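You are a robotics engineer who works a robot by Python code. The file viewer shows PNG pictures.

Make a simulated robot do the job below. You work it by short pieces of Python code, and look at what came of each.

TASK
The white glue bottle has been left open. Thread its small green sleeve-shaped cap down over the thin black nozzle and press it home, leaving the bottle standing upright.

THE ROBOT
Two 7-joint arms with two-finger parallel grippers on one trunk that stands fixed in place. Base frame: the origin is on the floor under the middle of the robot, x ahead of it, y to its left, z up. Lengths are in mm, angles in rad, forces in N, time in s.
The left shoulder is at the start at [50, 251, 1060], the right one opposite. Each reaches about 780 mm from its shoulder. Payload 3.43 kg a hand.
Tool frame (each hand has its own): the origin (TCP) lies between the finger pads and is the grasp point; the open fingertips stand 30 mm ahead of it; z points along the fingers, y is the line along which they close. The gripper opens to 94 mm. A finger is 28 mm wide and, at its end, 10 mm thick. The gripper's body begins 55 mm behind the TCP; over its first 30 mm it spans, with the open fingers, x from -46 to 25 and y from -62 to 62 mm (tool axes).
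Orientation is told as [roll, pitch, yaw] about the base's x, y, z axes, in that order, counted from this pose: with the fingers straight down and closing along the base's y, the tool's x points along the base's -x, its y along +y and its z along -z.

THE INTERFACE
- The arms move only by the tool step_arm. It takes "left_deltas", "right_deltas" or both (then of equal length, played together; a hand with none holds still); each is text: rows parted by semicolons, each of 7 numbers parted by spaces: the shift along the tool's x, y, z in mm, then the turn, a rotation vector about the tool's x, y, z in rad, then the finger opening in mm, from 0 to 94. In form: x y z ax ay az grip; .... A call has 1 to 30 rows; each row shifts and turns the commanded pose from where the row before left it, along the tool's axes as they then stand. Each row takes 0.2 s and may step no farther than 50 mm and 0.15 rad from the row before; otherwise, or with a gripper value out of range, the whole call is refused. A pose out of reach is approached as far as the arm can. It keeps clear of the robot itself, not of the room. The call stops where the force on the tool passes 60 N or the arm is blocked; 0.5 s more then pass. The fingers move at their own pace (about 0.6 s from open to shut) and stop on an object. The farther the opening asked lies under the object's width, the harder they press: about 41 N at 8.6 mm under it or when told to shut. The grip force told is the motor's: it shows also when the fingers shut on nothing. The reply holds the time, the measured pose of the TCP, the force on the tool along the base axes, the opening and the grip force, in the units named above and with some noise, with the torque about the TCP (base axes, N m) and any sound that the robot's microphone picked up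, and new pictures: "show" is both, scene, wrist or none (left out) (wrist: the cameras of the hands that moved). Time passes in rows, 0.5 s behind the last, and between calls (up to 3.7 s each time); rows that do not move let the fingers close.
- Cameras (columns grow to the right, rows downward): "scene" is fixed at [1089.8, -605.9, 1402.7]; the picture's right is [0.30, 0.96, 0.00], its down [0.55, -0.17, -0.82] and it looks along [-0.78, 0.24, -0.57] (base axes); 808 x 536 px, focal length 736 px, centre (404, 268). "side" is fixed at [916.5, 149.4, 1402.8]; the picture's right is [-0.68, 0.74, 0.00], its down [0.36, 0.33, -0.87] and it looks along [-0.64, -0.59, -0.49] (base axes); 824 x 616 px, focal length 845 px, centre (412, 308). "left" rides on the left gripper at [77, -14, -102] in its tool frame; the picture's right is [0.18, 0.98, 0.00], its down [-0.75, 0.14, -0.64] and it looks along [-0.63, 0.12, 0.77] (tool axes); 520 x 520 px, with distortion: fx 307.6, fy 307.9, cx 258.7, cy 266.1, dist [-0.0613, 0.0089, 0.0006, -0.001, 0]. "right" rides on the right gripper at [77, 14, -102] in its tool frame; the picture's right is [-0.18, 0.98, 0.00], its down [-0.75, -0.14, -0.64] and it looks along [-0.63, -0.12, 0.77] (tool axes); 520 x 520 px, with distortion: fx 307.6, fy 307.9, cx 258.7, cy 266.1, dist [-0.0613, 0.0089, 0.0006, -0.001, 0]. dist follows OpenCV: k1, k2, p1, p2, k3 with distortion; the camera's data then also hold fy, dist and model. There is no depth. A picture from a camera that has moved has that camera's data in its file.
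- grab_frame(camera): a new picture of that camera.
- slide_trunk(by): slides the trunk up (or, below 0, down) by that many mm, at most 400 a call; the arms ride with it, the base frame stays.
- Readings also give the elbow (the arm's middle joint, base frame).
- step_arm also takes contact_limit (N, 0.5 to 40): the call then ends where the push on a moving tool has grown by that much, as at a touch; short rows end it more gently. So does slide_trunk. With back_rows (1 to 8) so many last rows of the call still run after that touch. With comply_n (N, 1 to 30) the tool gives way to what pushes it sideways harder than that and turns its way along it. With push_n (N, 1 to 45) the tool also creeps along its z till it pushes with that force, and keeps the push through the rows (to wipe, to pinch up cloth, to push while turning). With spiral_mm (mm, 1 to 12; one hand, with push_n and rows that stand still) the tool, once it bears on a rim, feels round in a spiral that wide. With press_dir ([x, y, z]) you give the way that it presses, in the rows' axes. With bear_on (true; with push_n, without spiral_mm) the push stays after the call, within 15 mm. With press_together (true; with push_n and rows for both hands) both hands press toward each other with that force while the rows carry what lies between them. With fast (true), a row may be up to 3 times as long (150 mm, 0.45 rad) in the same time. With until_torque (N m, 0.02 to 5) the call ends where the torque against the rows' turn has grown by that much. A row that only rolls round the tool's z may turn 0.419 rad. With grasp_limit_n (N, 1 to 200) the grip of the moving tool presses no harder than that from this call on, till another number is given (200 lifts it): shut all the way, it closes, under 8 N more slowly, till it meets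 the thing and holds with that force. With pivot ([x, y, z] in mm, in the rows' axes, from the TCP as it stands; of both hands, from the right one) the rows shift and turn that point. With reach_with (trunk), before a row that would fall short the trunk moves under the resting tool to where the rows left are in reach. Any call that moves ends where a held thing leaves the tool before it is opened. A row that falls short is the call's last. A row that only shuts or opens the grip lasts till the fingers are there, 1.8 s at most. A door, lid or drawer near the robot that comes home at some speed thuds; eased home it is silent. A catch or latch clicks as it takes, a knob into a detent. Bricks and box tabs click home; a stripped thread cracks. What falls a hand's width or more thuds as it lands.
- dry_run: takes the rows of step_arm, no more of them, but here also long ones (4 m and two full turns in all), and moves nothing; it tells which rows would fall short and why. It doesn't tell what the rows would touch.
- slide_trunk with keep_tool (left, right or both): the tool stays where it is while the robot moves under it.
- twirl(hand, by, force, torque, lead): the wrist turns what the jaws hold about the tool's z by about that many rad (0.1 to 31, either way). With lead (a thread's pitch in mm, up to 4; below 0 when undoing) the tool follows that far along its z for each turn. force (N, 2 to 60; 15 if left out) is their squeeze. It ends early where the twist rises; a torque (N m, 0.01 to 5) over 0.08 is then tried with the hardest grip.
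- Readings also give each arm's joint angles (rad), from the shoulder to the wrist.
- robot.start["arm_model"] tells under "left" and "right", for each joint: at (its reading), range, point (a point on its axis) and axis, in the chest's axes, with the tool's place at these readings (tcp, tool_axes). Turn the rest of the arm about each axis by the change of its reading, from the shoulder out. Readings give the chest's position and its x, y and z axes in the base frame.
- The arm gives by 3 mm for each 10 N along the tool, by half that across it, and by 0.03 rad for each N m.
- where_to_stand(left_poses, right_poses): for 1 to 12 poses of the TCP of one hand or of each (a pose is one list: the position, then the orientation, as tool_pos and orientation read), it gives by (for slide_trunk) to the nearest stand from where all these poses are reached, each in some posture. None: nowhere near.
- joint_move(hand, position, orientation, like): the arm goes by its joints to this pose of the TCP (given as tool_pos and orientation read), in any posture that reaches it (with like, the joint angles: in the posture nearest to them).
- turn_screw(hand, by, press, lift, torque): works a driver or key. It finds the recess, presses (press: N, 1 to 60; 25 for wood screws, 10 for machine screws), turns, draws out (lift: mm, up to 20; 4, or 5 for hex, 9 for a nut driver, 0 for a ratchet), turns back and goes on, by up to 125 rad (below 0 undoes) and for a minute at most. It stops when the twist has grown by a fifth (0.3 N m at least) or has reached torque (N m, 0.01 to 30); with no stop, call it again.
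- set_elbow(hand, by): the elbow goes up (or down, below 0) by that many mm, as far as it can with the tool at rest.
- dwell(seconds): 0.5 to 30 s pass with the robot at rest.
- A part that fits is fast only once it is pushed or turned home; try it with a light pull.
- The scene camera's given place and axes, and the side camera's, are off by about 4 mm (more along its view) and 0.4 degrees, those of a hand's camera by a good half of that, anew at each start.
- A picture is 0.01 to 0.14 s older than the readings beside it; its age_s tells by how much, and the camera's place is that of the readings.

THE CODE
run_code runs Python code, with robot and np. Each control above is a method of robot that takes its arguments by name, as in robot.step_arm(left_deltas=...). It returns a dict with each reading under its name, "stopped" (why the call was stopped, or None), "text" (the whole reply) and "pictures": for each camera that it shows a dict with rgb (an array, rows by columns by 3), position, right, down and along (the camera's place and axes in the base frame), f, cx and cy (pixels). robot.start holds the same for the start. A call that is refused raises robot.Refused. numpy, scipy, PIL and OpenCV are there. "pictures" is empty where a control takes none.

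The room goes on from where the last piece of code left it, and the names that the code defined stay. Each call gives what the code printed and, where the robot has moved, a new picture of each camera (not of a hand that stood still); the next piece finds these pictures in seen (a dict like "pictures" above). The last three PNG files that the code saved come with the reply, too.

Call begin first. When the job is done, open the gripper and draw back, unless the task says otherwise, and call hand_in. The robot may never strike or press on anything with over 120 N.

Request:
begin()

```text
The code runs in /workdir/runs/start0.
time_s: 0.0
left_tool_pos: [403.6, -16.3, 1100.8]
left_orientation: [0.001, 0.0, -0.001]
left_wrist_force: [-0.7, 0.2, -0.8]
left_ft_torque: [0.06, 0.0, 0.01]
left_width: 94.3
left_gripper_force: 0.1
left_joint angles: [1.965, 0.021, -1.299, 1.244, -1.264, 1.946, -1.805]
left_elbow: [325.3, 241.0, 1178.2]
right_tool_pos: [308.5, -348.8, 1053.5]
right_orientation: [-0.001, 0.001, 0.001]
right_wrist_force: [-0.3, 0.2, 0.8]
right_ft_torque: [0.02, -0.02, 0.02]
right_width: 94.0
right_gripper_force: 0.1
right_joint angles: [0.094, 2.248, 0.225, 2.075, 2.313, -1.501, 0.524]
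right_elbow: [51.3, -480.1, 1250.3]
trunk travel left (down, up): [-275.0, 157.0]
chest position: [0.0, -0.4, 1059.3]
chest axes: [[1.0, 0.0, 0.0], [0.0, 1.0, 0.0], [0.0, 0.0, 1.0]]
at 0 s; pictures: scene, right, left, side
```

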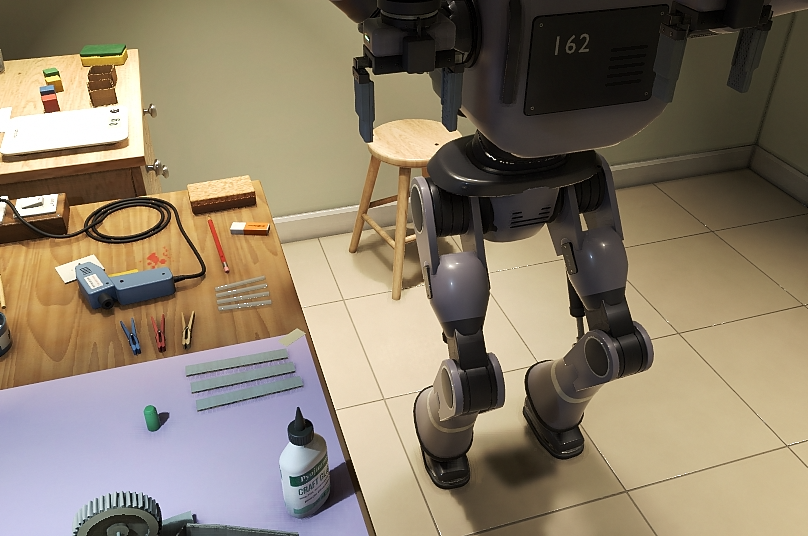

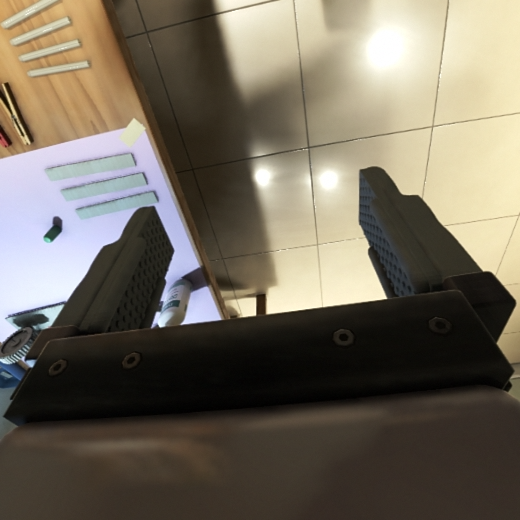

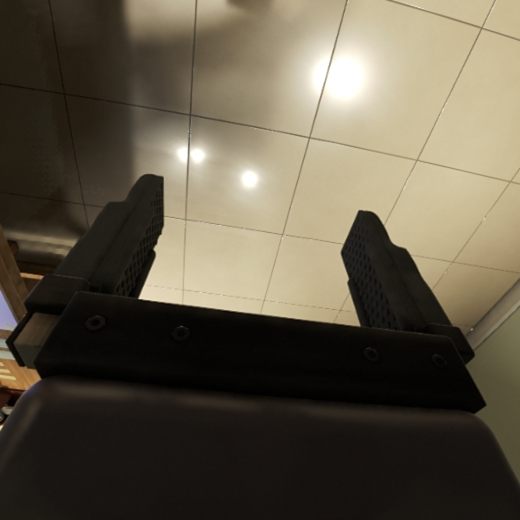

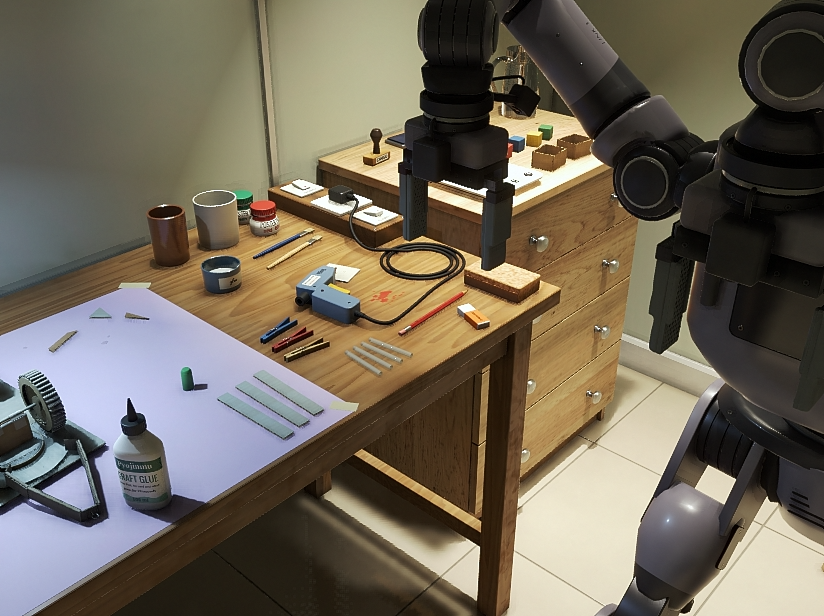

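```python
import cv2, json
from PIL import Image
S=robot.start
print(S.keys())
for k,p in S['pictures'].items():
    print(k,{a:(b if a!='rgb' else b.shape) for a,b in p.items()})
print(S['arm_model'])
def crop(p,x0,y0,x1,y1,s,name):
    im=Image.fromarray(np.asarray(p['rgb']).astype(np.uint8)).crop((x0,y0,x1,y1)).resize(((x1-x0)*s,(y1-y0)*s),Image.BICUBIC)
    im.save(name)
crop(S['pictures']['scene'],120,380,360,536,5,'a.png')
crop(S['pictures']['side'],90,350,230,530,6,'b.png')
```

```text
dict_keys(['stopped', 'text', 'time_s', 'left_tool_pos', 'left_orientation', 'left_wrist_force', 'left_ft_torque', 'left_width', 'left_gripper_force', 'left_joint angles', 'left_elbow', 'right_tool_pos', 'right_orientation', 'right_wrist_force', 'right_ft_torque', 'right_width', 'right_gripper_force', 'right_joint angles', 'right_elbow', 'trunk travel left (down, up)', 'chest position', 'chest axes', 'pictures', 'arm_model'])
scene {'position': array([1089.8, -605.9, 1402.7]), 'right': array([0.2954, 0.9554, 0.    ]), 'down': array([ 0.548 , -0.1694, -0.8191]), 'along': array([-0.7826,  0.2419, -0.5736]), 'f': 736.3, 'cx': 404.0, 'cy': 268.0, 'age_s': 0.073, 'rgb': (536, 808, 3)}
right {'position': array([ 232.2, -334.7, 1154.7]), 'right': array([1.854e-01, 9.827e-01, 8.000e-04]), 'down': array([ 0.7531, -0.1427,  0.6423]), 'along': array([ 0.6312, -0.1185, -0.7665]), 'f': 307.6, 'cx': 258.7, 'cy': 266.1, 'fy': 307.9, 'dist': array([-0.0613,  0.0089,  0.0006, -0.001 ,  0.    ]), 'model': 'radial', 'age_s': 0.024, 'rgb': (520, 520, 3)}
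left {'position': array([ 327.5,  -30.7, 1202.1]), 'right': array([-0.1833,  0.983 ,  0.001 ]), 'down': array([0.7548, 0.1402, 0.6408]), 'along': array([ 0.6299,  0.1183, -0.7677]), 'f': 307.6, 'cx': 258.7, 'cy': 266.1, 'fy': 307.9, 'dist': array([-0.0613,  0.0089,  0.0006, -0.001 ,  0.    ]), 'model': 'radial', 'age_s': 0.048, 'rgb': (520, 520, 3)}
side {'position': array([ 916.5,  149.4, 1402.8]), 'right': array([-0.675 ,  0.7379,  0.    ]), 'down': array([ 0.3628,  0.3319, -0.8707]), 'along': array([-0.6425, -0.5877, -0.4917]), 'f': 845.4, 'cx': 412.0, 'cy': 308.0, 'age_s': 0.042, 'rgb': (616, 824, 3)}
{'left': {'at': [1.96542, 0.02164, -1.29783, 1.24459, -1.26292, 1.94604, -1.80502], 'range': [[-1.15192, 2.96706], [-0.40143, 2.56563], [-2.56563, 2.56563], [0.03491, 2.51327], [-2.86234, 2.86234], [-2.00713, 2.00713], [-3.00197, 3.00197]], 'point': [[50.0, 186.7, 0.0], [50.0, 251.1, 0.0], [132.4, 253.1, 34.3], [323.0, 238.4, 119.5], [360.9, 161.5, 158.9], [403.2, -15.7, 230.7], [403.2, -15.7, 175.7]], 'axis': [[0.0, -1.0, 0.0], [-0.3845, 0.0, 0.9231], [-0.9229, -0.0217, -0.3844], [0.3756, -0.2695, -0.8867], [-0.2158, 0.905, -0.3665], [0.9727, 0.2319, -0.0001], [0.0001, 0.0001, 1.0]], 'slides': [False, False, False, False, False, False, False], 'tcp': [403.1, -15.7, 40.7], 'tool_axes': [[-1.0, 0.0002, 0.0001], [0.0002, 1.0, -0.0001], [-0.0001, -0.0001, -1.0]]}, 'right': {'at': [0.09407, 2.24746, 0.22515, 2.07572, 2.31274, -1.50046, 0.52447], 'range': [[-1.15192, 2.96706], [-0.40143, 2.56563], [-2.56563, 2.56563], [0.03491, 2.51327], [-2.86234, 2.86234], [-2.00713, 2.00713], [-3.00197, 3.00197]], 'point': [[50.0, -186.7, 0.0], [50.0, -251.1, 0.0], [44.7, -320.7, 55.7], [51.6, -480.4, 190.8], [139.3, -446.6, 197.9], [308.5, -348.8, 184.2], [308.5, -348.8, 129.2]], 'axis':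 [[0.0, -1.0, 0.0], [-0.9956, 0.0, -0.094], [-0.0589, -0.7796, 0.6234], [-0.2937, 0.6104, 0.7356], [0.8635, 0.4995, -0.0697], [0.5007, -0.8656, -0.0004], [0.0003, 0.0006, -1.0]], 'slides': [False, False, False, False, False, False, False], 'tcp': [308.5, -348.7, -5.8], 'tool_axes': [[-1.0, 0.0, -0.0003], [0.0, 1.0, 0.0006], [0.0003, 0.0006, -1.0]]}}
at 0 s; pictures: a.png, b.png
```

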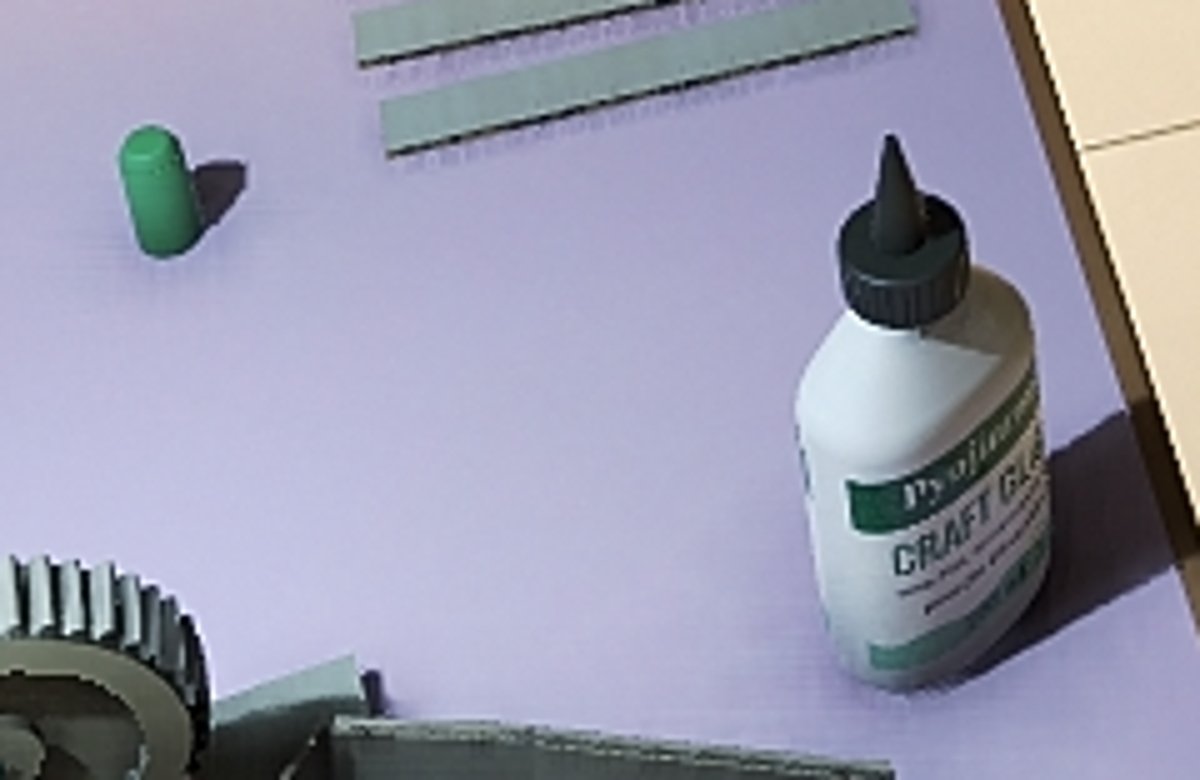

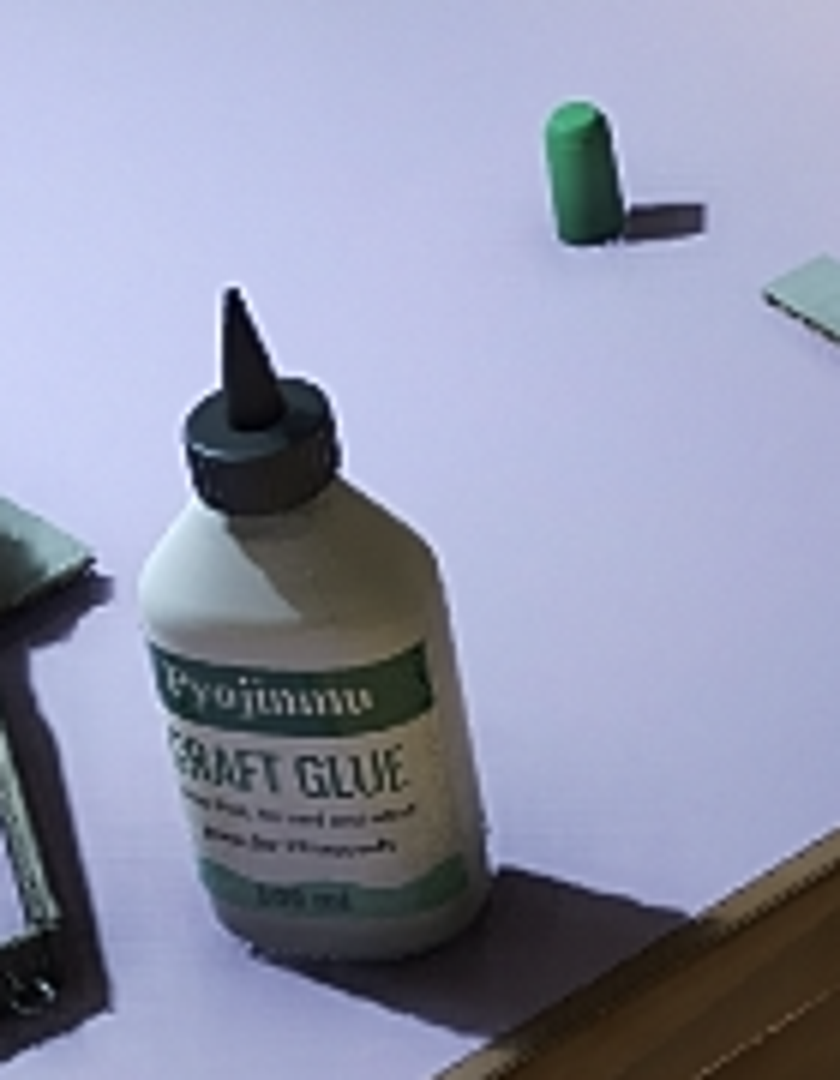

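```python
from scipy.spatial.transform import Rotation as Rot
def ray(p,u,v):
    if 'dist' in p:
        K=np.array([[p['f'],0,p['cx']],[0,p['fy'],p['cy']],[0,0,1.]])
        x,y=cv2.undistortPoints(np.array([[[u,v]]],float),K,np.array(p['dist'],float))[0,0]
    else:
        x=(u-p['cx'])/p['f'];y=(v-p['cy'])/p['f']
    d=np.array(p['right'])*x+np.array(p['down'])*y+np.array(p['along'])
    return np.array(p['position'],float),d/np.linalg.norm(d)
def proj(p,X):
    d=np.array(X,float)-p['position']
    c=np.array([d@p['right'],d@p['down'],d@p['along']])
    if 'dist' in p:
        K=np.array([[p['f'],0,p['cx']],[0,p['fy'],p['cy']],[0,0,1.]])
        return cv2.projectPoints(c.reshape(1,3),np.zeros(3),np.zeros(3),K,np.array(p['dist'],float))[0].ravel()
    return np.array([p['cx']+p['f']*c[0]/c[2],p['cy']+p['f']*c[1]/c[2]])
def tri(obs):
    A=np.zeros((3,3));b=np.zeros(3);rs=[]
    for p,u,v in obs:
        o,d=ray(p,u,v);M=np.eye(3)-np.outer(d,d);A+=M;b+=M@o;rs.append((o,M))
    X=np.linalg.solve(A,b)
    return X,[round(float(np.linalg.norm(M@(X-o))),2) for o,M in rs]
def onz(p,u,v,z):
    o,d=ray(p,u,v);return o+d*(z-o[2])/d[2]
sc=S['pictures']['scene'];sd=S['pictures']['side'];r0=S['pictures']['right']
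A=lambda x,y:(120+x/5-.5,380+y/5-.5)
B=lambda x,y:(90+x/6-.5,350+y/6-.5)
print('tip',tri([(sc,*A(891,136)),(sd,*B(232,290))]))
print('noz base',tri([(sc,*A(900,238)),(sd,*B(257,415))]))
print('cap top',tri([(sc,*A(150,143)),(sd,*B(576,117))]))
print('cap bot',tri([(sc,*A(168,236)),(sd,*B(591,226))]))
print('strip corner',tri([(sc,*A(388,155)),(sd,*B(766,294))]))
print('tape',tri([(sc,296,335),(sd,344,405),(r0,133,131)]))
print(S['text'])
crop(r0,0,130,220,370,4,'a.png')
```

```text
tip (array([ 583.33122774, -554.96888805,  889.83683653]), [1.62, 1.62])
noz base (array([ 583.23077497, -555.56865135,  862.26972684]), [1.36, 1.36])
cap top (array([ 424.99341773, -708.52110189,  779.29054646]), [1.5, 1.5])
cap bot (array([ 424.59185517, -710.30604727,  748.69484566]), [1.33, 1.33])
strip corner (array([ 414.39721632, -658.52304191,  749.70948597]), [1.44, 1.44])
tape (array([ 314.98391475, -516.9989873 ,  752.91239068]), [3.27, 2.62, 4.94])
time_s: 0.0
left_tool_pos: [403.6, -16.3, 1100.8]
left_orientation: [0.001, 0.0, -0.001]
left_wrist_force: [-0.7, 0.2, -0.8]
left_ft_torque: [0.06, 0.0, 0.01]
left_width: 94.3
left_gripper_force: 0.1
left_joint angles: [1.965, 0.021, -1.299, 1.244, -1.264, 1.946, -1.805]
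left_elbow: [325.3, 241.0, 1178.2]
right_tool_pos: [308.5, -348.8, 1053.5]
right_orientation: [-0.001, 0.001, 0.001]
right_wrist_force: [-0.3, 0.2, 0.8]
right_ft_torque: [0.02, -0.02, 0.02]
right_width: 94.0
right_gripper_force: 0.1
right_joint angles: [0.094, 2.248, 0.225, 2.075, 2.313, -1.501, 0.524]
right_elbow: [51.3, -480.1, 1250.3]
trunk travel left (down, up): [-275.0, 157.0]
chest position: [0.0, -0.4, 1059.3]
chest axes: [[1.0, 0.0, 0.0], [0.0, 1.0, 0.0], [0.0, 0.0, 1.0]]
at 0 s; pictures: a.png
```

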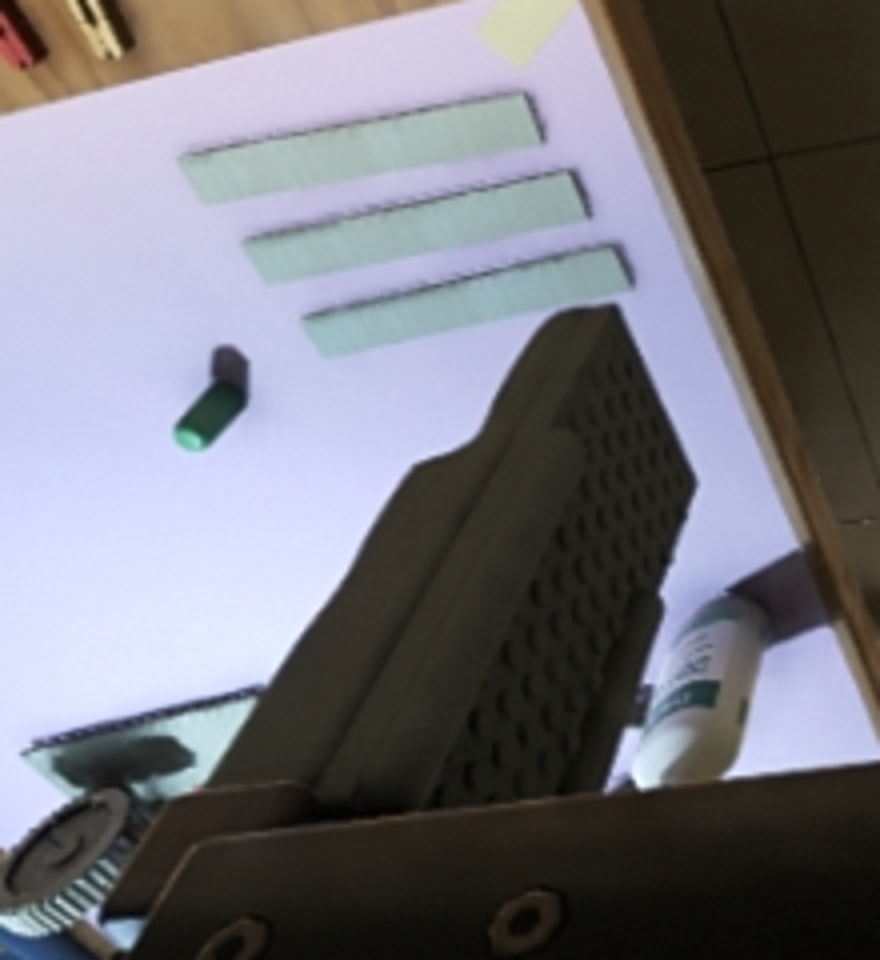

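```python
R0=np.diag([-1.,1,-1])
def Rof(o): return Rot.from_euler('xyz',o).as_matrix()@R0
last=dict(S)
def upd(r):
    global last
    last=r; return r
def pose(h='right',r=None):
    r=r or last
    return np.array(r[h+'_tool_pos'],float),Rof(r[h+'_orientation'])
def mkrows(p0,Ra,p1,Rb,g,step=30,astep=0.12,n=None):
    rv=Rot.from_matrix(Ra.T@Rb).as_rotvec()
    if n is None: n=max(1,int(np.ceil(max(np.linalg.norm(p1-p0)/step,np.linalg.norm(rv)/astep))))
    rows=[];R=Ra.copy()
    for i in range(n):
        d=R.T@((p1-p0)/n)
        rows.append([*d,*(rv/n),g]);R=R@Rot.from_rotvec(rv/n).as_matrix()
    return rows
def txt(rows): return '; '.join(' '.join('%.4f'%v for v in r) for r in rows)
def brief(r,h='right'):
    print({k:r.get(k) for k in ['time_s','stopped',h+'_tool_pos',h+'_orientation',h+'_wrist_force',h+'_ft_torque',h+'_width',h+'_gripper_force',h+'_elbow']})
def go(p,o,g,h='right',step=30,astep=0.12,still=2,**kw):
    p0,Ra=pose(h)
    rows=mkrows(p0,Ra,np.array(p,float),Rof(o),g,step,astep)+[[0]*6+[g]]*still
    r=upd(robot.step_arm(**{h+'_deltas':txt(rows)},**kw));brief(r,h);return r
def dry(p,o,g=94,h='right'):
    p0,Ra=pose(h)
    r=robot.dry_run(**{h+'_deltas':txt(mkrows(p0,Ra,np.array(p,float),Rof(o),g,40))});print(r['text'])
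for yaw in (0,-0.4,-0.8):
    print(yaw,robot.where_to_stand(right_poses=[[425,-709,790,0,0,yaw],[425,-709,950,0,0,yaw],[583,-555,950,0,0,yaw],[583,-555,890,0,0,yaw]])['text'])
dry([425,-709,900],[0,0,-0.4])
dry([425,-709,790],[0,0,-0.4])
dry([583,-555,950],[0,0,-0.4])
```

```text
0 by: None
-0.4 by: None
-0.8 by: None
right hand would fall short: row 11 (row 11: joint 1, 5 at its end (1 is at the shoulder); short by 12.0 mm and 0.017 rad; no clear posture reaches the last pose from here; it does with the tool turned by [-0.244, -0.105, 0.0] rad about the base axes; with reach_with the robot looks for a place from which the rows are in reach)
right hand would fall short: row 11, 12 (row 11: joint 1 at its end (1 is at the shoulder); short by 6.0 mm and 0.0 rad; no clear posture reaches the last pose from here; it does with the tool turned by [-0.209, -0.489, 0.0] rad about the base axes; with reach_with the robot looks for a place from which the rows are in reach)
right hand would fall short: row 9 (row 9: joint 1, 2 at its end (1 is at the shoulder); short by 41.0 mm and 0.052 rad; no clear posture reaches the last pose from here; it does with the tool turned by [-0.209, -0.489, 0.0] rad about the base axes; with reach_with the robot looks for a place from which the rows are in reach)
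at 0 s; pictures: scene, side
```

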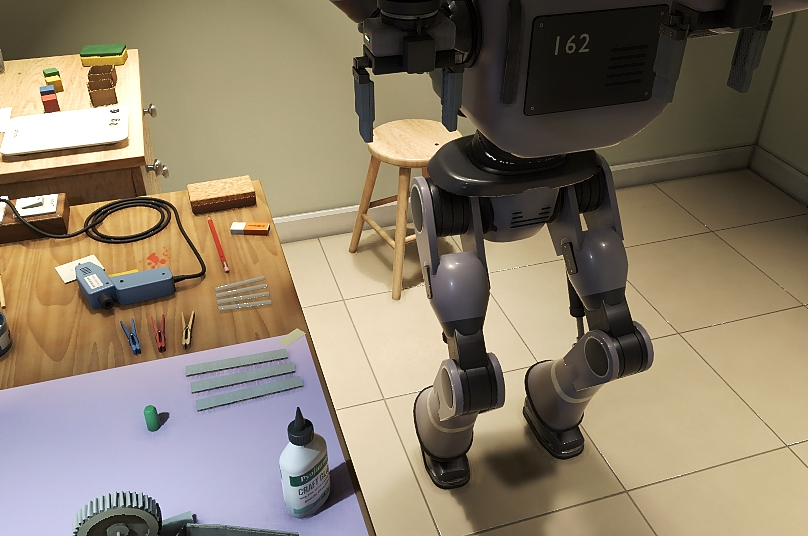

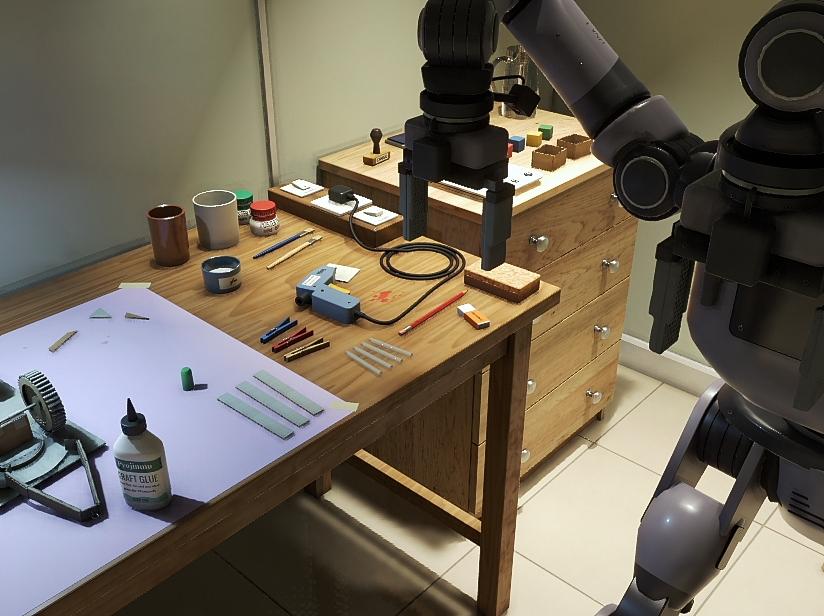

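```python
for th in (15,20,25,30,35,45):
    t=np.radians(th)
    for flip in (0,1):
        res=[]
        for P,yaw in (([425,-709,790],-0.88),([425,-709,880],-0.88),([583,-555,950],-0.52),([583,-555,890],-0.52)):
            o=[0,-t,yaw] if not flip else [0,t,yaw+np.pi]
            res.append(robot.where_to_stand(right_poses=[P+o])['text'])
        print(th,flip,res)
```

```text
15 0 ['by: -100.0', 'by: 0.0', 'by: None', 'by: None']
15 1 ['by: -100.0', 'by: 0.0', 'by: None', 'by: None']
20 0 ['by: -100.0', 'by: 0.0', 'by: 0.0', 'by: 0.0']
20 1 ['by: -100.0', 'by: 0.0', 'by: 0.0', 'by: 0.0']
25 0 ['by: -100.0', 'by: 0.0', 'by: 0.0', 'by: 0.0']
25 1 ['by: -100.0', 'by: 0.0', 'by: 0.0', 'by: 0.0']
30 0 ['by: -100.0', 'by: 0.0', 'by: 0.0', 'by: 0.0']
30 1 ['by: -100.0', 'by: 0.0', 'by: 0.0', 'by: 0.0']
35 0 ['by: -100.0', 'by: 0.0', 'by: 0.0', 'by: 0.0']
35 1 ['by: -100.0', 'by: 0.0', 'by: 0.0', 'by: 0.0']
45 0 ['by: -100.0', 'by: 0.0', 'by: 0.0', 'by: 0.0']
45 1 ['by: -100.0', 'by: 0.0', 'by: 0.0', 'by: 0.0']
at 0 s; pictures: scene, side
```

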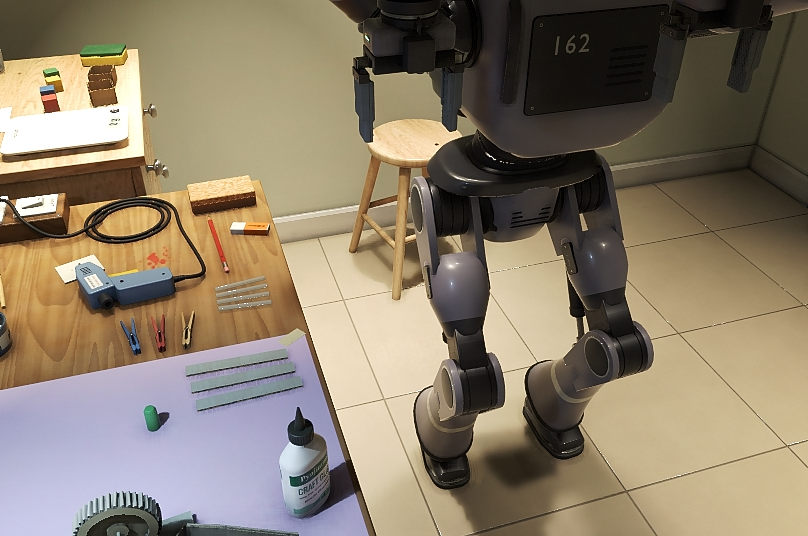

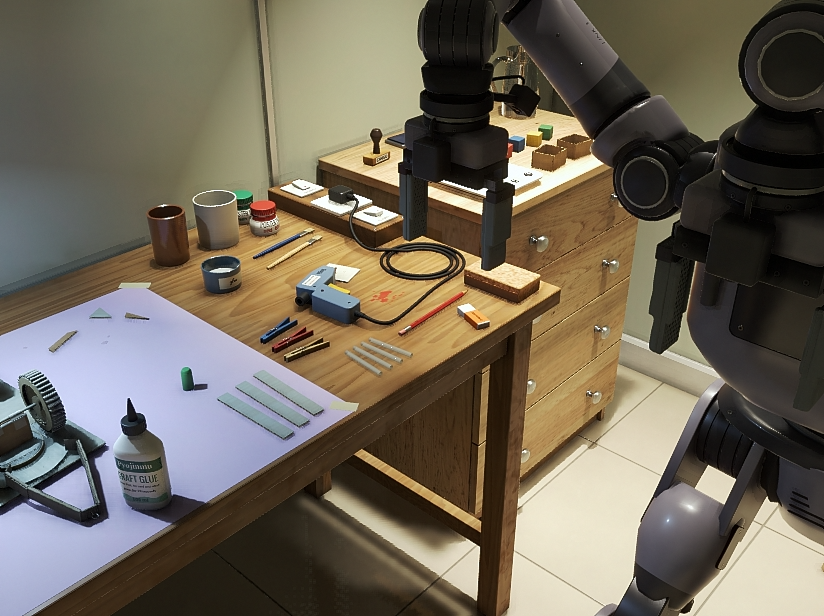

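```python
r=robot.slide_trunk(by=-110);upd(r);print(r['text'])
TH=np.radians(28)
oc=[0,-TH,-0.88]
dry([380,-655,900],oc)
dry([420,-703,785],oc)
dry([583,-555,940],[0,-TH,-0.52])
```

```text
time_s: 1.9
left_tool_pos: [402.9, -16.3, 988.7]
left_orientation: [0.001, 0.0, -0.001]
left_wrist_force: [-0.6, 0.7, -1.0]
left_ft_torque: [0.0, -0.01, 0.01]
left_width: 94.3
left_gripper_force: 0.1
left_joint angles: [1.967, 0.021, -1.299, 1.243, -1.262, 1.946, -1.806]
left_elbow: [323.4, 237.3, 1069.4]
right_tool_pos: [308.7, -348.5, 943.5]
right_orientation: [-0.001, 0.0, 0.001]
right_wrist_force: [0.3, -0.6, -0.1]
right_ft_torque: [-0.01, -0.02, 0.01]
right_width: 94.0
right_gripper_force: 0.0
right_joint angles: [0.094, 2.248, 0.227, 2.073, 2.314, -1.501, 0.524]
right_elbow: [51.6, -478.8, 1140.3]
trunk travel left (down, up): [-165.0, 267.0]
chest position: [-0.3, -0.0, 949.5]
chest axes: [[1.0, 0.0, 0.0001], [0.0, 1.0, -0.0001], [-0.0001, 0.0001, 1.0]]
every row is in reach
every row is in reach
every row is in reach
at 2 s; pictures: scene, right, left, side
```

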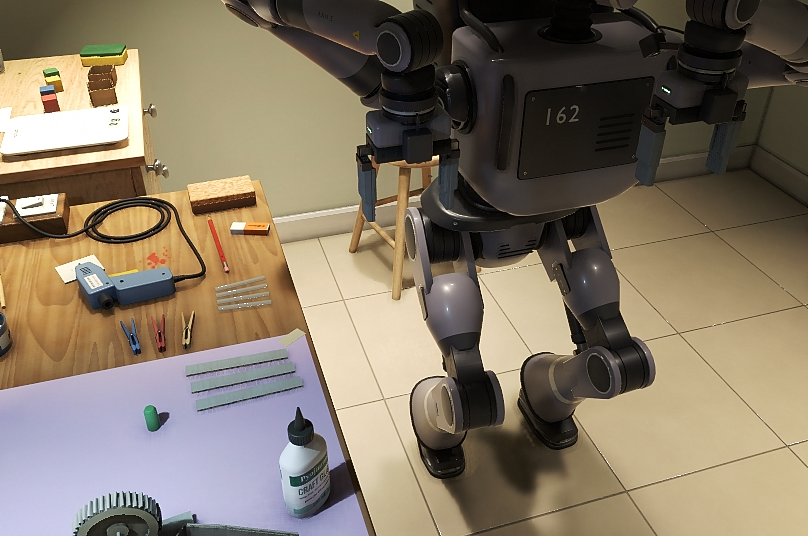

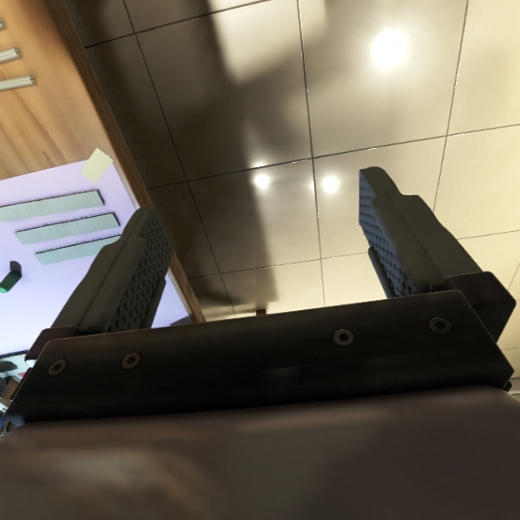

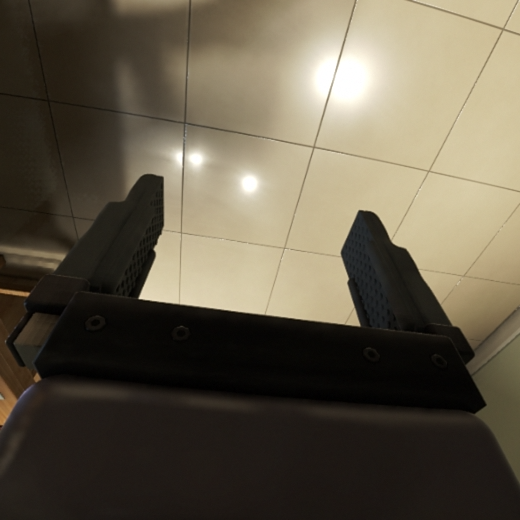

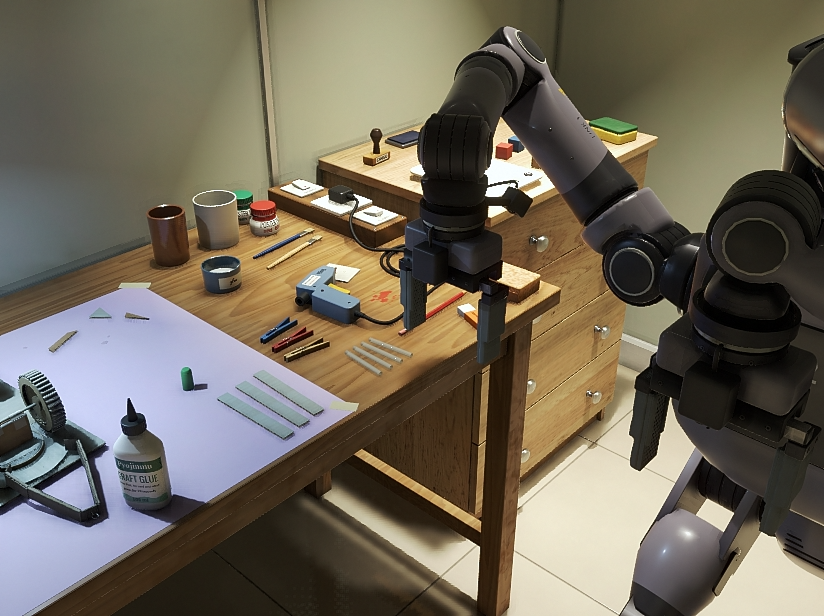

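```python
ob=[0,-TH,-0.52]
views={}
def snap(name,cam='right'):
    r=robot.grab_frame(camera=cam)
    p=r['pictures'][cam];views[name]=p;return p
go([520,-520,935],ob,94,still=3)
p=snap('b1');print({k:v for k,v in p.items() if k!='rgb'})
print(proj(p,[583.3,-555,890]),proj(p,[583.3,-555,862]))
print(last['right_joint angles'])
```

```text
{'time_s': 4.6, 'stopped': None, 'right_tool_pos': [517.0, -520.9, 938.6], 'right_orientation': [0.007, -0.486, -0.523], 'right_wrist_force': [0.2, -0.1, -0.5], 'right_ft_torque': [0.01, 0.03, 0.02], 'right_width': 94.0, 'right_gripper_force': 0.0, 'right_elbow': [152.8, -466.6, 1129.8]}
{'position': array([ 424.1, -453.1,  991.7]), 'right': array([0.6304, 0.7707, 0.0932]), 'down': array([ 0.2432, -0.31  ,  0.9191]), 'along': array([ 0.7372, -0.5567, -0.3829]), 'f': 307.6, 'cx': 258.7, 'cy': 266.1, 'fy': 307.9, 'dist': array([-0.0613,  0.0089,  0.0006, -0.001 ,  0.    ]), 'model': 'radial', 'age_s': 0.018}
[276.502353   232.65958961] [272.02582325 199.04475522]
[-0.428, 2.314, 0.237, 1.377, 2.012, -1.035, 0.628]
at 5 s; pictures: scene, right, side
```

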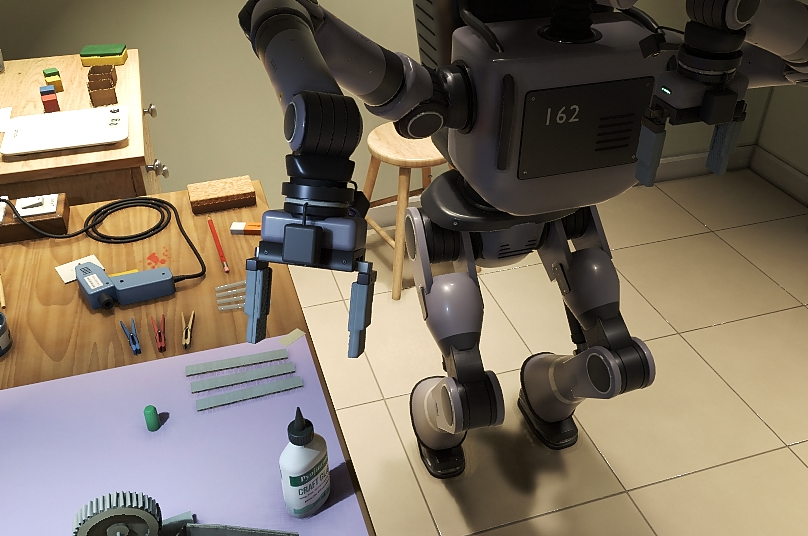

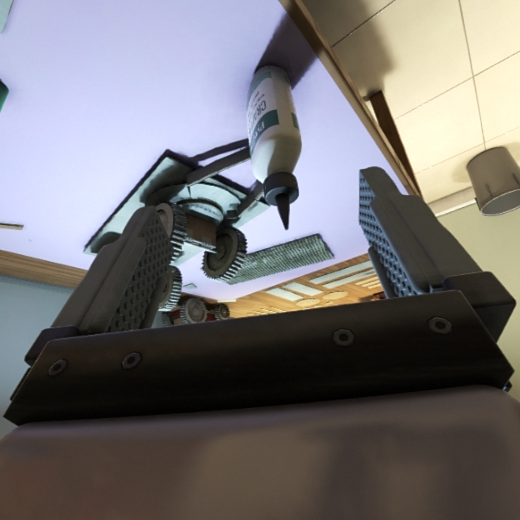

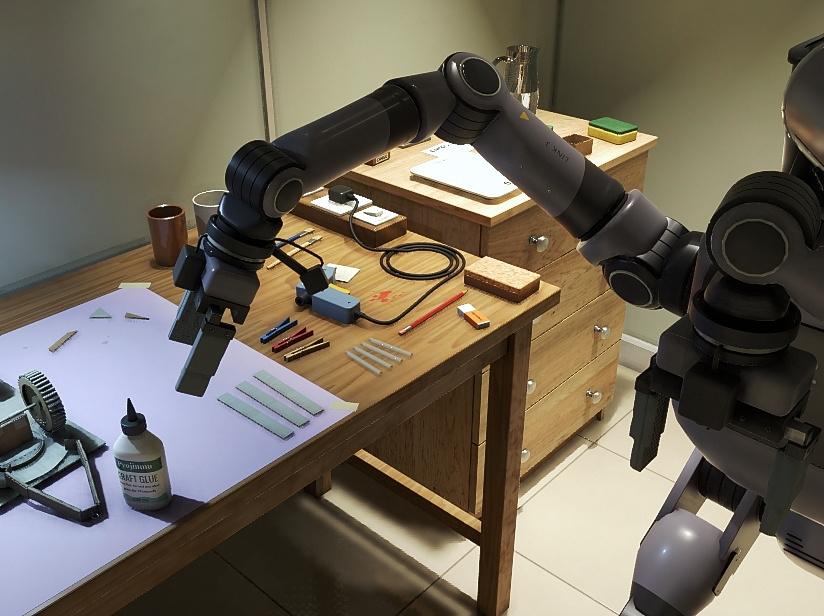

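```python
reads={}
def snap(name,cam='right'):
    r=robot.grab_frame(camera=cam)
    p=r['pictures'][cam];views[name]=p;reads[name]=r
    return p
r=upd(robot.dwell(seconds=1));brief(r);print(r['chest position'],r['chest axes'])
p=snap('b1');print(reads['b1']['text'])
for nm,P,o in [('b2',[565,-545,935],ob),('b3',[560,-575,935],[0,-TH,-0.2]),('b4',[575,-530,935],[0,-TH,-0.95])]:
    dry(P,o)
    go(P,o,94,still=4,step=20,astep=0.08);p=snap(nm);print(proj(p,[583.3,-555,890]))
Image.fromarray(np.vstack([np.hstack([views['b1']['rgb'],views['b2']['rgb']]),np.hstack([views['b3']['rgb'],views['b4']['rgb']])])).save('a.png')
```

```text
{'time_s': 5.6, 'stopped': None, 'right_tool_pos': [516.7, -520.9, 938.6], 'right_orientation': [0.007, -0.486, -0.523], 'right_wrist_force': [0.2, -0.7, 0.1], 'right_ft_torque': [0.01, -0.01, 0.01], 'right_width': 94.0, 'right_gripper_force': 0.1, 'right_elbow': [152.8, -466.6, 1129.8]}
[-0.3, -0.0, 949.7] [[1.0, 0.0, 0.0], [0.0, 1.0, 0.0], [0.0, 0.0, 1.0]]
taken
every row is in reach
{'time_s': 7.1, 'stopped': None, 'right_tool_pos': [567.5, -543.8, 931.1], 'right_orientation': [-0.002, -0.488, -0.52], 'right_wrist_force': [0.2, 0.7, 0.0], 'right_ft_torque': [0.02, 0.08, 0.03], 'right_width': 94.0, 'right_gripper_force': 0.1, 'right_elbow': [206.8, -452.7, 1105.2]}
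[253.2929512  197.95116132]
every row is in reach
{'time_s': 9.0, 'stopped': None, 'right_tool_pos': [561.6, -575.3, 935.9], 'right_orientation': [-0.004, -0.494, -0.2], 'right_wrist_force': [0.0, 0.6, 0.9], 'right_ft_torque': [0.0, 0.0, -0.04], 'right_width': 94.0, 'right_gripper_force': 0.1, 'right_elbow': [195.4, -471.0, 1079.4]}
[304.8304608  178.90885003]
every row is in reach
{'time_s': 11.9, 'stopped': None, 'right_tool_pos': [573.2, -531.0, 934.8], 'right_orientation': [-0.002, -0.486, -0.947], 'right_wrist_force': [0.5, 0.0, -0.1], 'right_ft_torque': [0.01, -0.02, 0.0], 'right_width': 94.0, 'right_gripper_force': 0.2, 'right_elbow': [235.2, -430.5, 1100.4]}
[252.46081051 199.83218313]
at 12 s; pictures: scene, right, side, a.png
```

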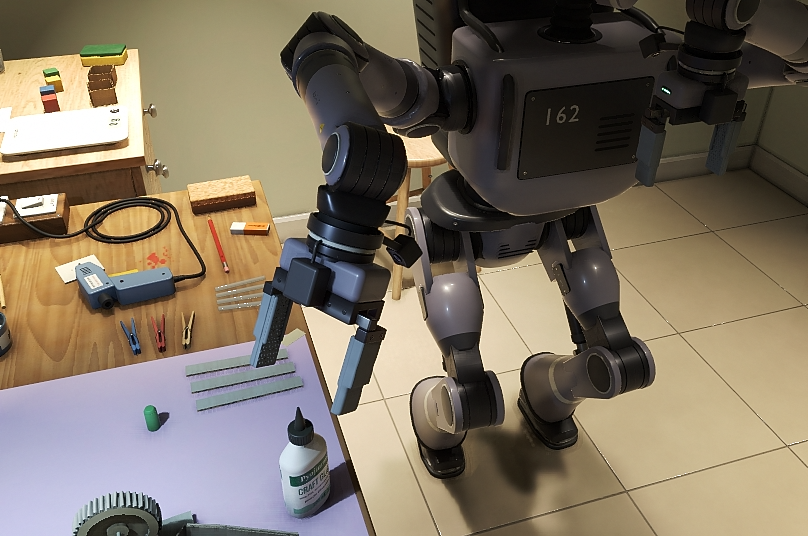

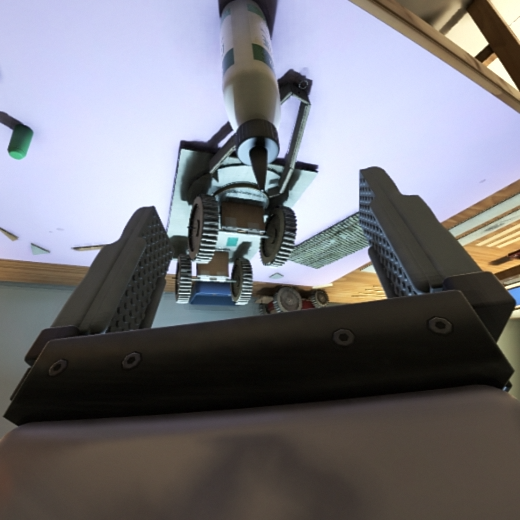

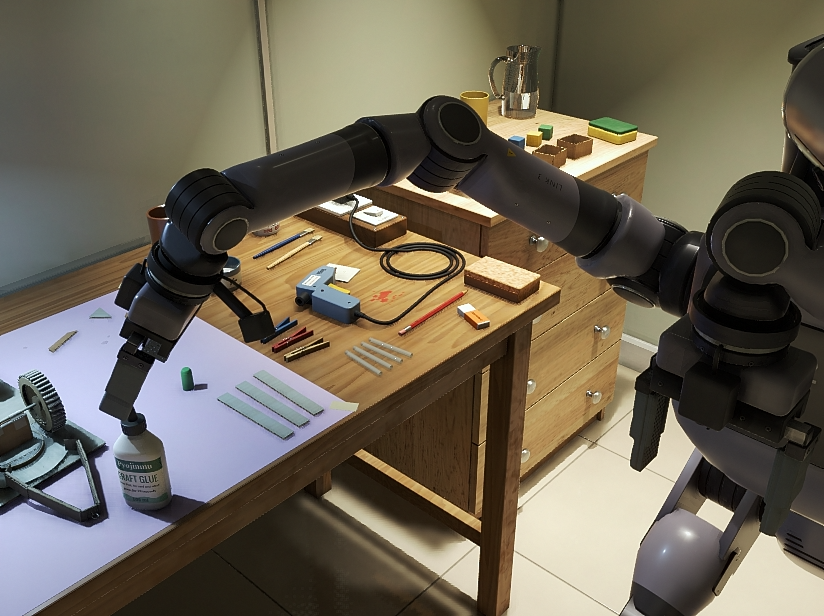

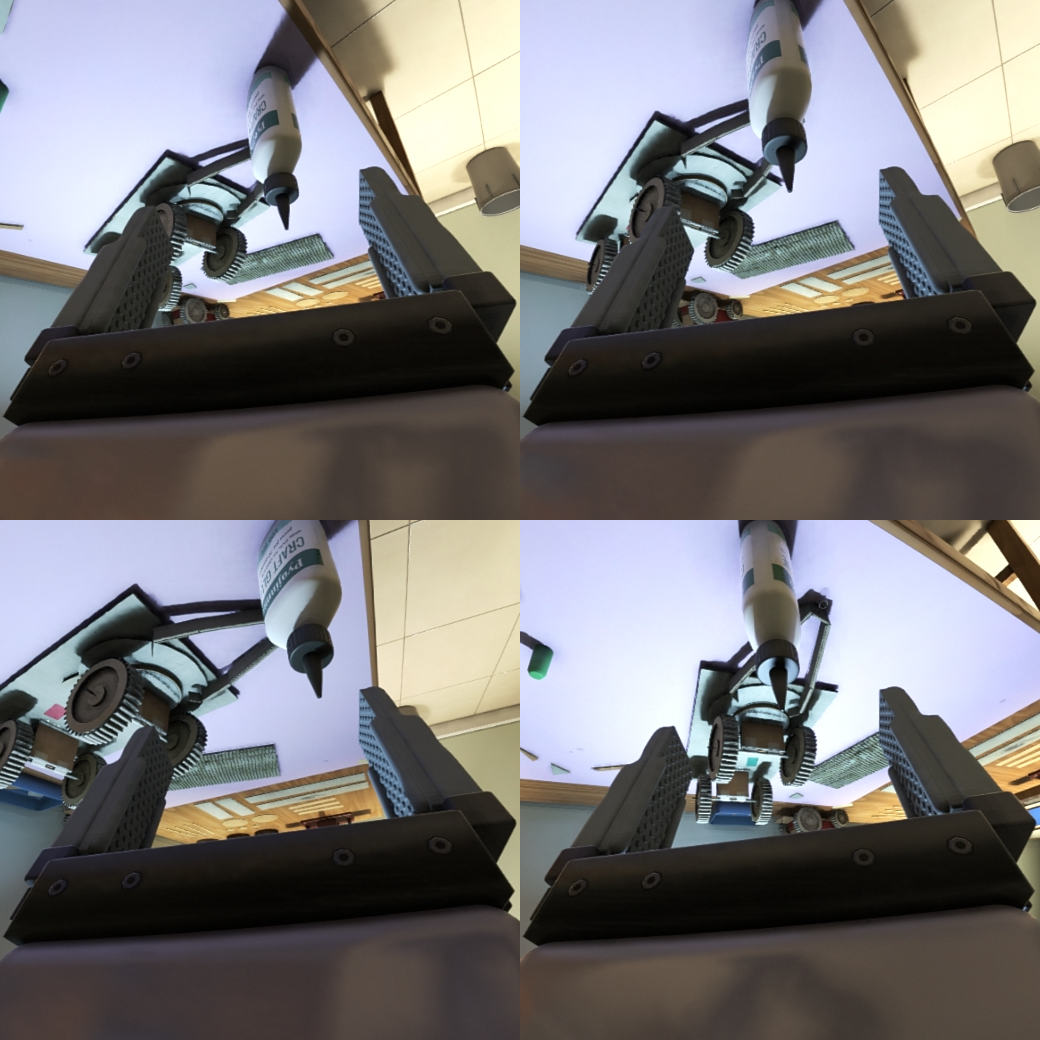

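```python
def tiles(items,s=8,w=60,h=90,name='a.png'):
    out=[]
    for p,(u,v) in items:
        x0,y0=int(u-w/2),int(v-h/2)
        im=np.array(Image.fromarray(p['rgb']).crop((x0,y0,x0+w,y0+h)).resize((w*s,h*s),Image.BICUBIC))
        for x in range((x0//10+1)*10,x0+w,10):
            X=int((x-x0+.5)*s);cv2.line(im,(X,0),(X,8),(255,0,0),1);cv2.putText(im,str(x),(X-12,20),0,0.4,(255,0,0),1)
        for y in range((y0//10+1)*10,y0+h,10):
            Y=int((y-y0+.5)*s);cv2.line(im,(0,Y),(8,Y),(255,0,0),1);cv2.putText(im,str(y),(10,Y+4),0,0.4,(255,0,0),1)
        out.append(im);print('origin',x0,y0)
    Image.fromarray(np.hstack(out)).save(name)
tiles([(views['b1'],(283,200)),(views['b2'],(265,155))],s=10)
tiles([(views['b3'],(312,140)),(views['b4'],(259,155))],s=10,name='b.png')
```

```text
origin 253 155
origin 235 110
origin 282 95
origin 229 110
at 12 s; pictures: a.png, b.png
```

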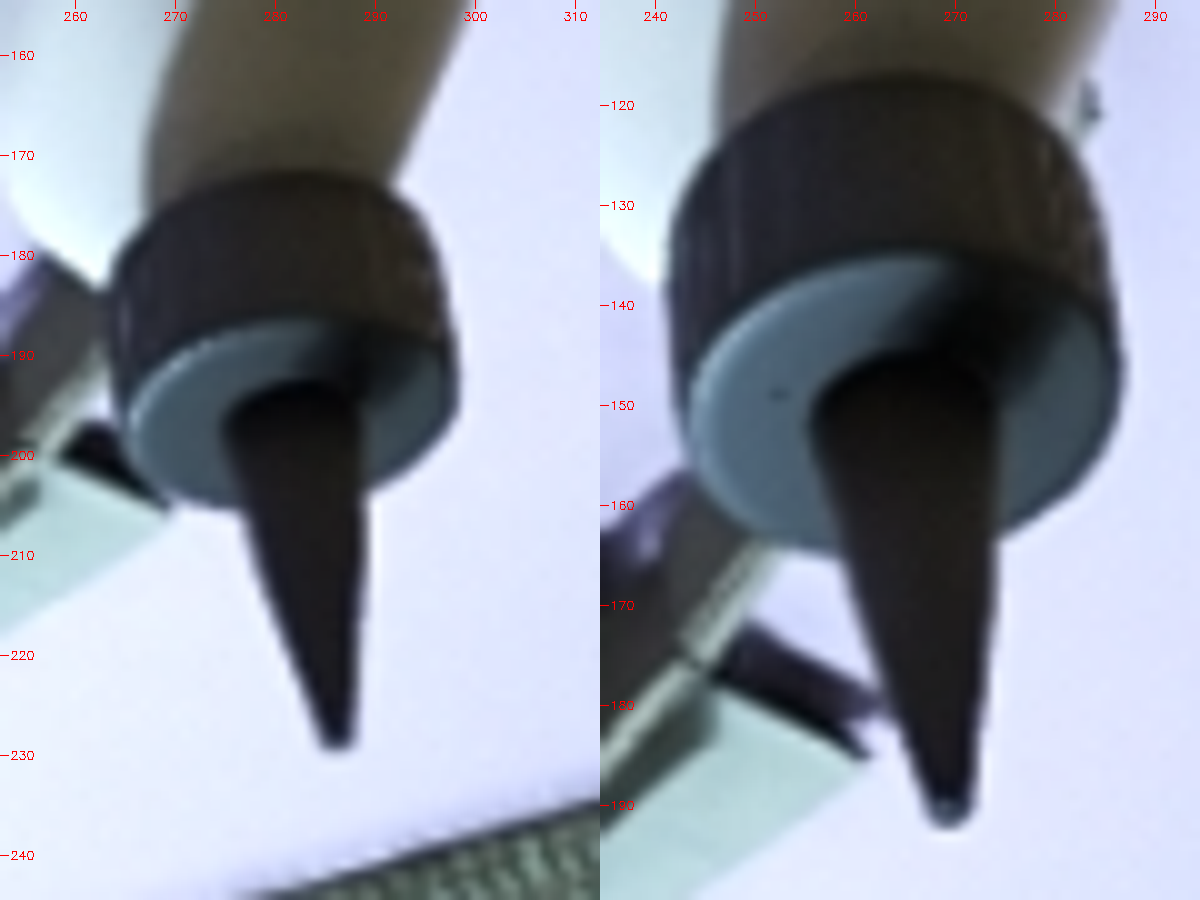

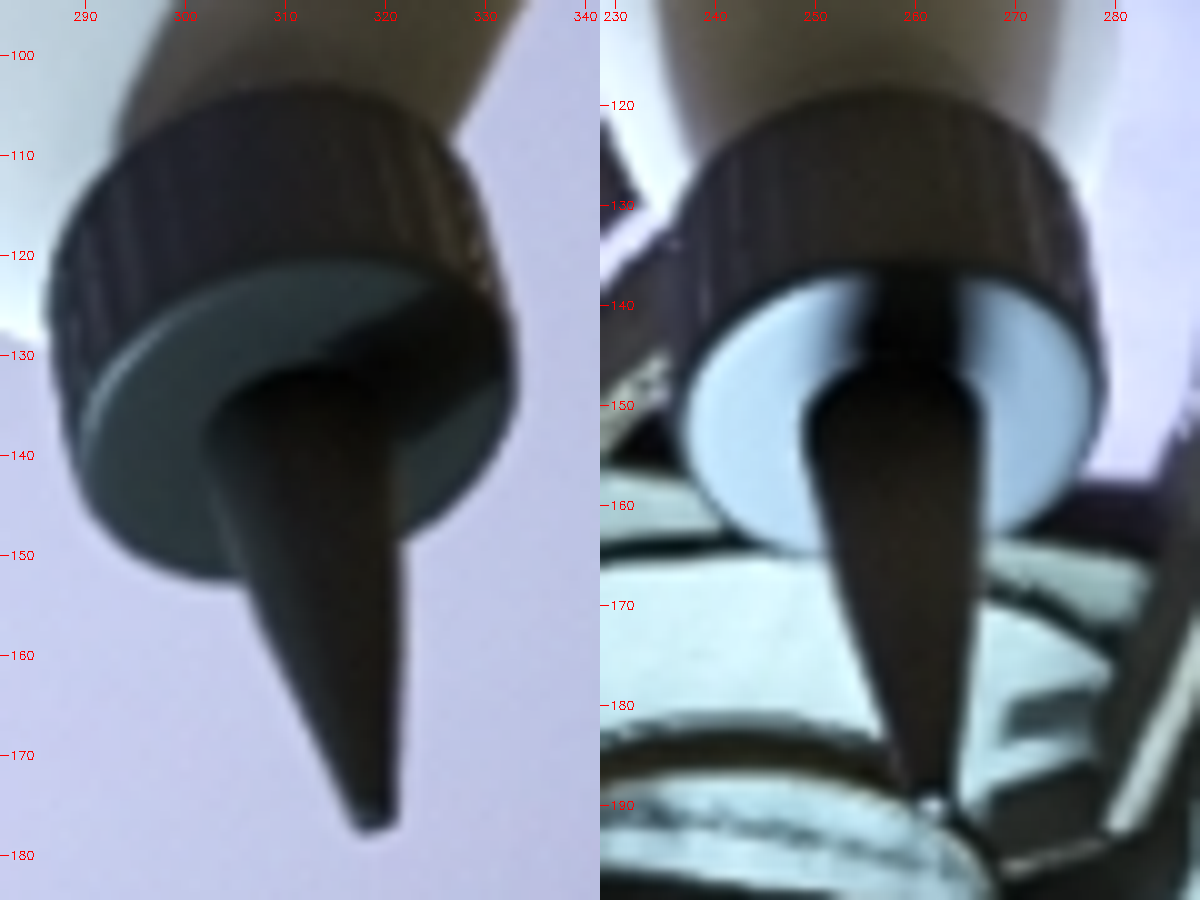

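```python
tipobs={'b1':(286.2,228.6),'b2':(269.3,190.8),'b3':(319.0,176.8),'b4':(261.7,190.0)}
baseobs={'b1':(281.7,196.1),'b2':(264.9,150.2),'b3':(311.2,136.8),'b4':(257.6,150.8)}
print(tri([(views[k],*v) for k,v in tipobs.items()]))
print(tri([(views[k],*v) for k,v in baseobs.items()]))
cmd=[np.array([574.2,-530,934.4]),Rof([0,-TH,-0.95])]
def goc(p,o,g,step=25,astep=0.1,still=3,n=None,**kw):
    global cmd
    Rb=Rof(o) if np.shape(o)==(3,) else o
    rows=mkrows(cmd[0],cmd[1],np.array(p,float),Rb,g,step,astep,n)+[[0]*6+[g]]*still
    r=upd(robot.step_arm(right_deltas=txt(rows),**kw));brief(r)
    cmd=[np.array(p,float),Rb]
    if r['stopped']: print(r['text']);cmd=list(pose())
    return r
goc([520,-530,950],[0,-TH,-0.9],94)
goc([400,-660,880],oc,94)
p=snap('c1');print(proj(p,[425,-709,780]))
```

```text
(array([ 585.93799345, -547.54147347,  888.53736581]), [0.78, 1.13, 0.71, 0.64])
(array([ 585.84425315, -547.24318768,  861.26496935]), [0.9, 1.23, 0.49, 0.63])
{'time_s': 13.2, 'stopped': None, 'right_tool_pos': [519.8, -530.2, 951.5], 'right_orientation': [-0.001, -0.484, -0.896], 'right_wrist_force': [-0.1, 0.4, -0.1], 'right_ft_torque': [0.03, 0.03, 0.0], 'right_width': 94.0, 'right_gripper_force': 0.1, 'right_elbow': [175.0, -463.3, 1114.3]}
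{'time_s': 15.5, 'stopped': None, 'right_tool_pos': [400.0, -662.9, 880.0], 'right_orientation': [0.001, -0.489, -0.879], 'right_wrist_force': [0.6, -0.1, -0.1], 'right_ft_torque': [0.0, 0.01, 0.02], 'right_width': 94.0, 'right_gripper_force': 0.0, 'right_elbow': [63.9, -543.5, 996.0]}
[241.28850999 156.29065339]
at 16 s; pictures: scene, right, side
```

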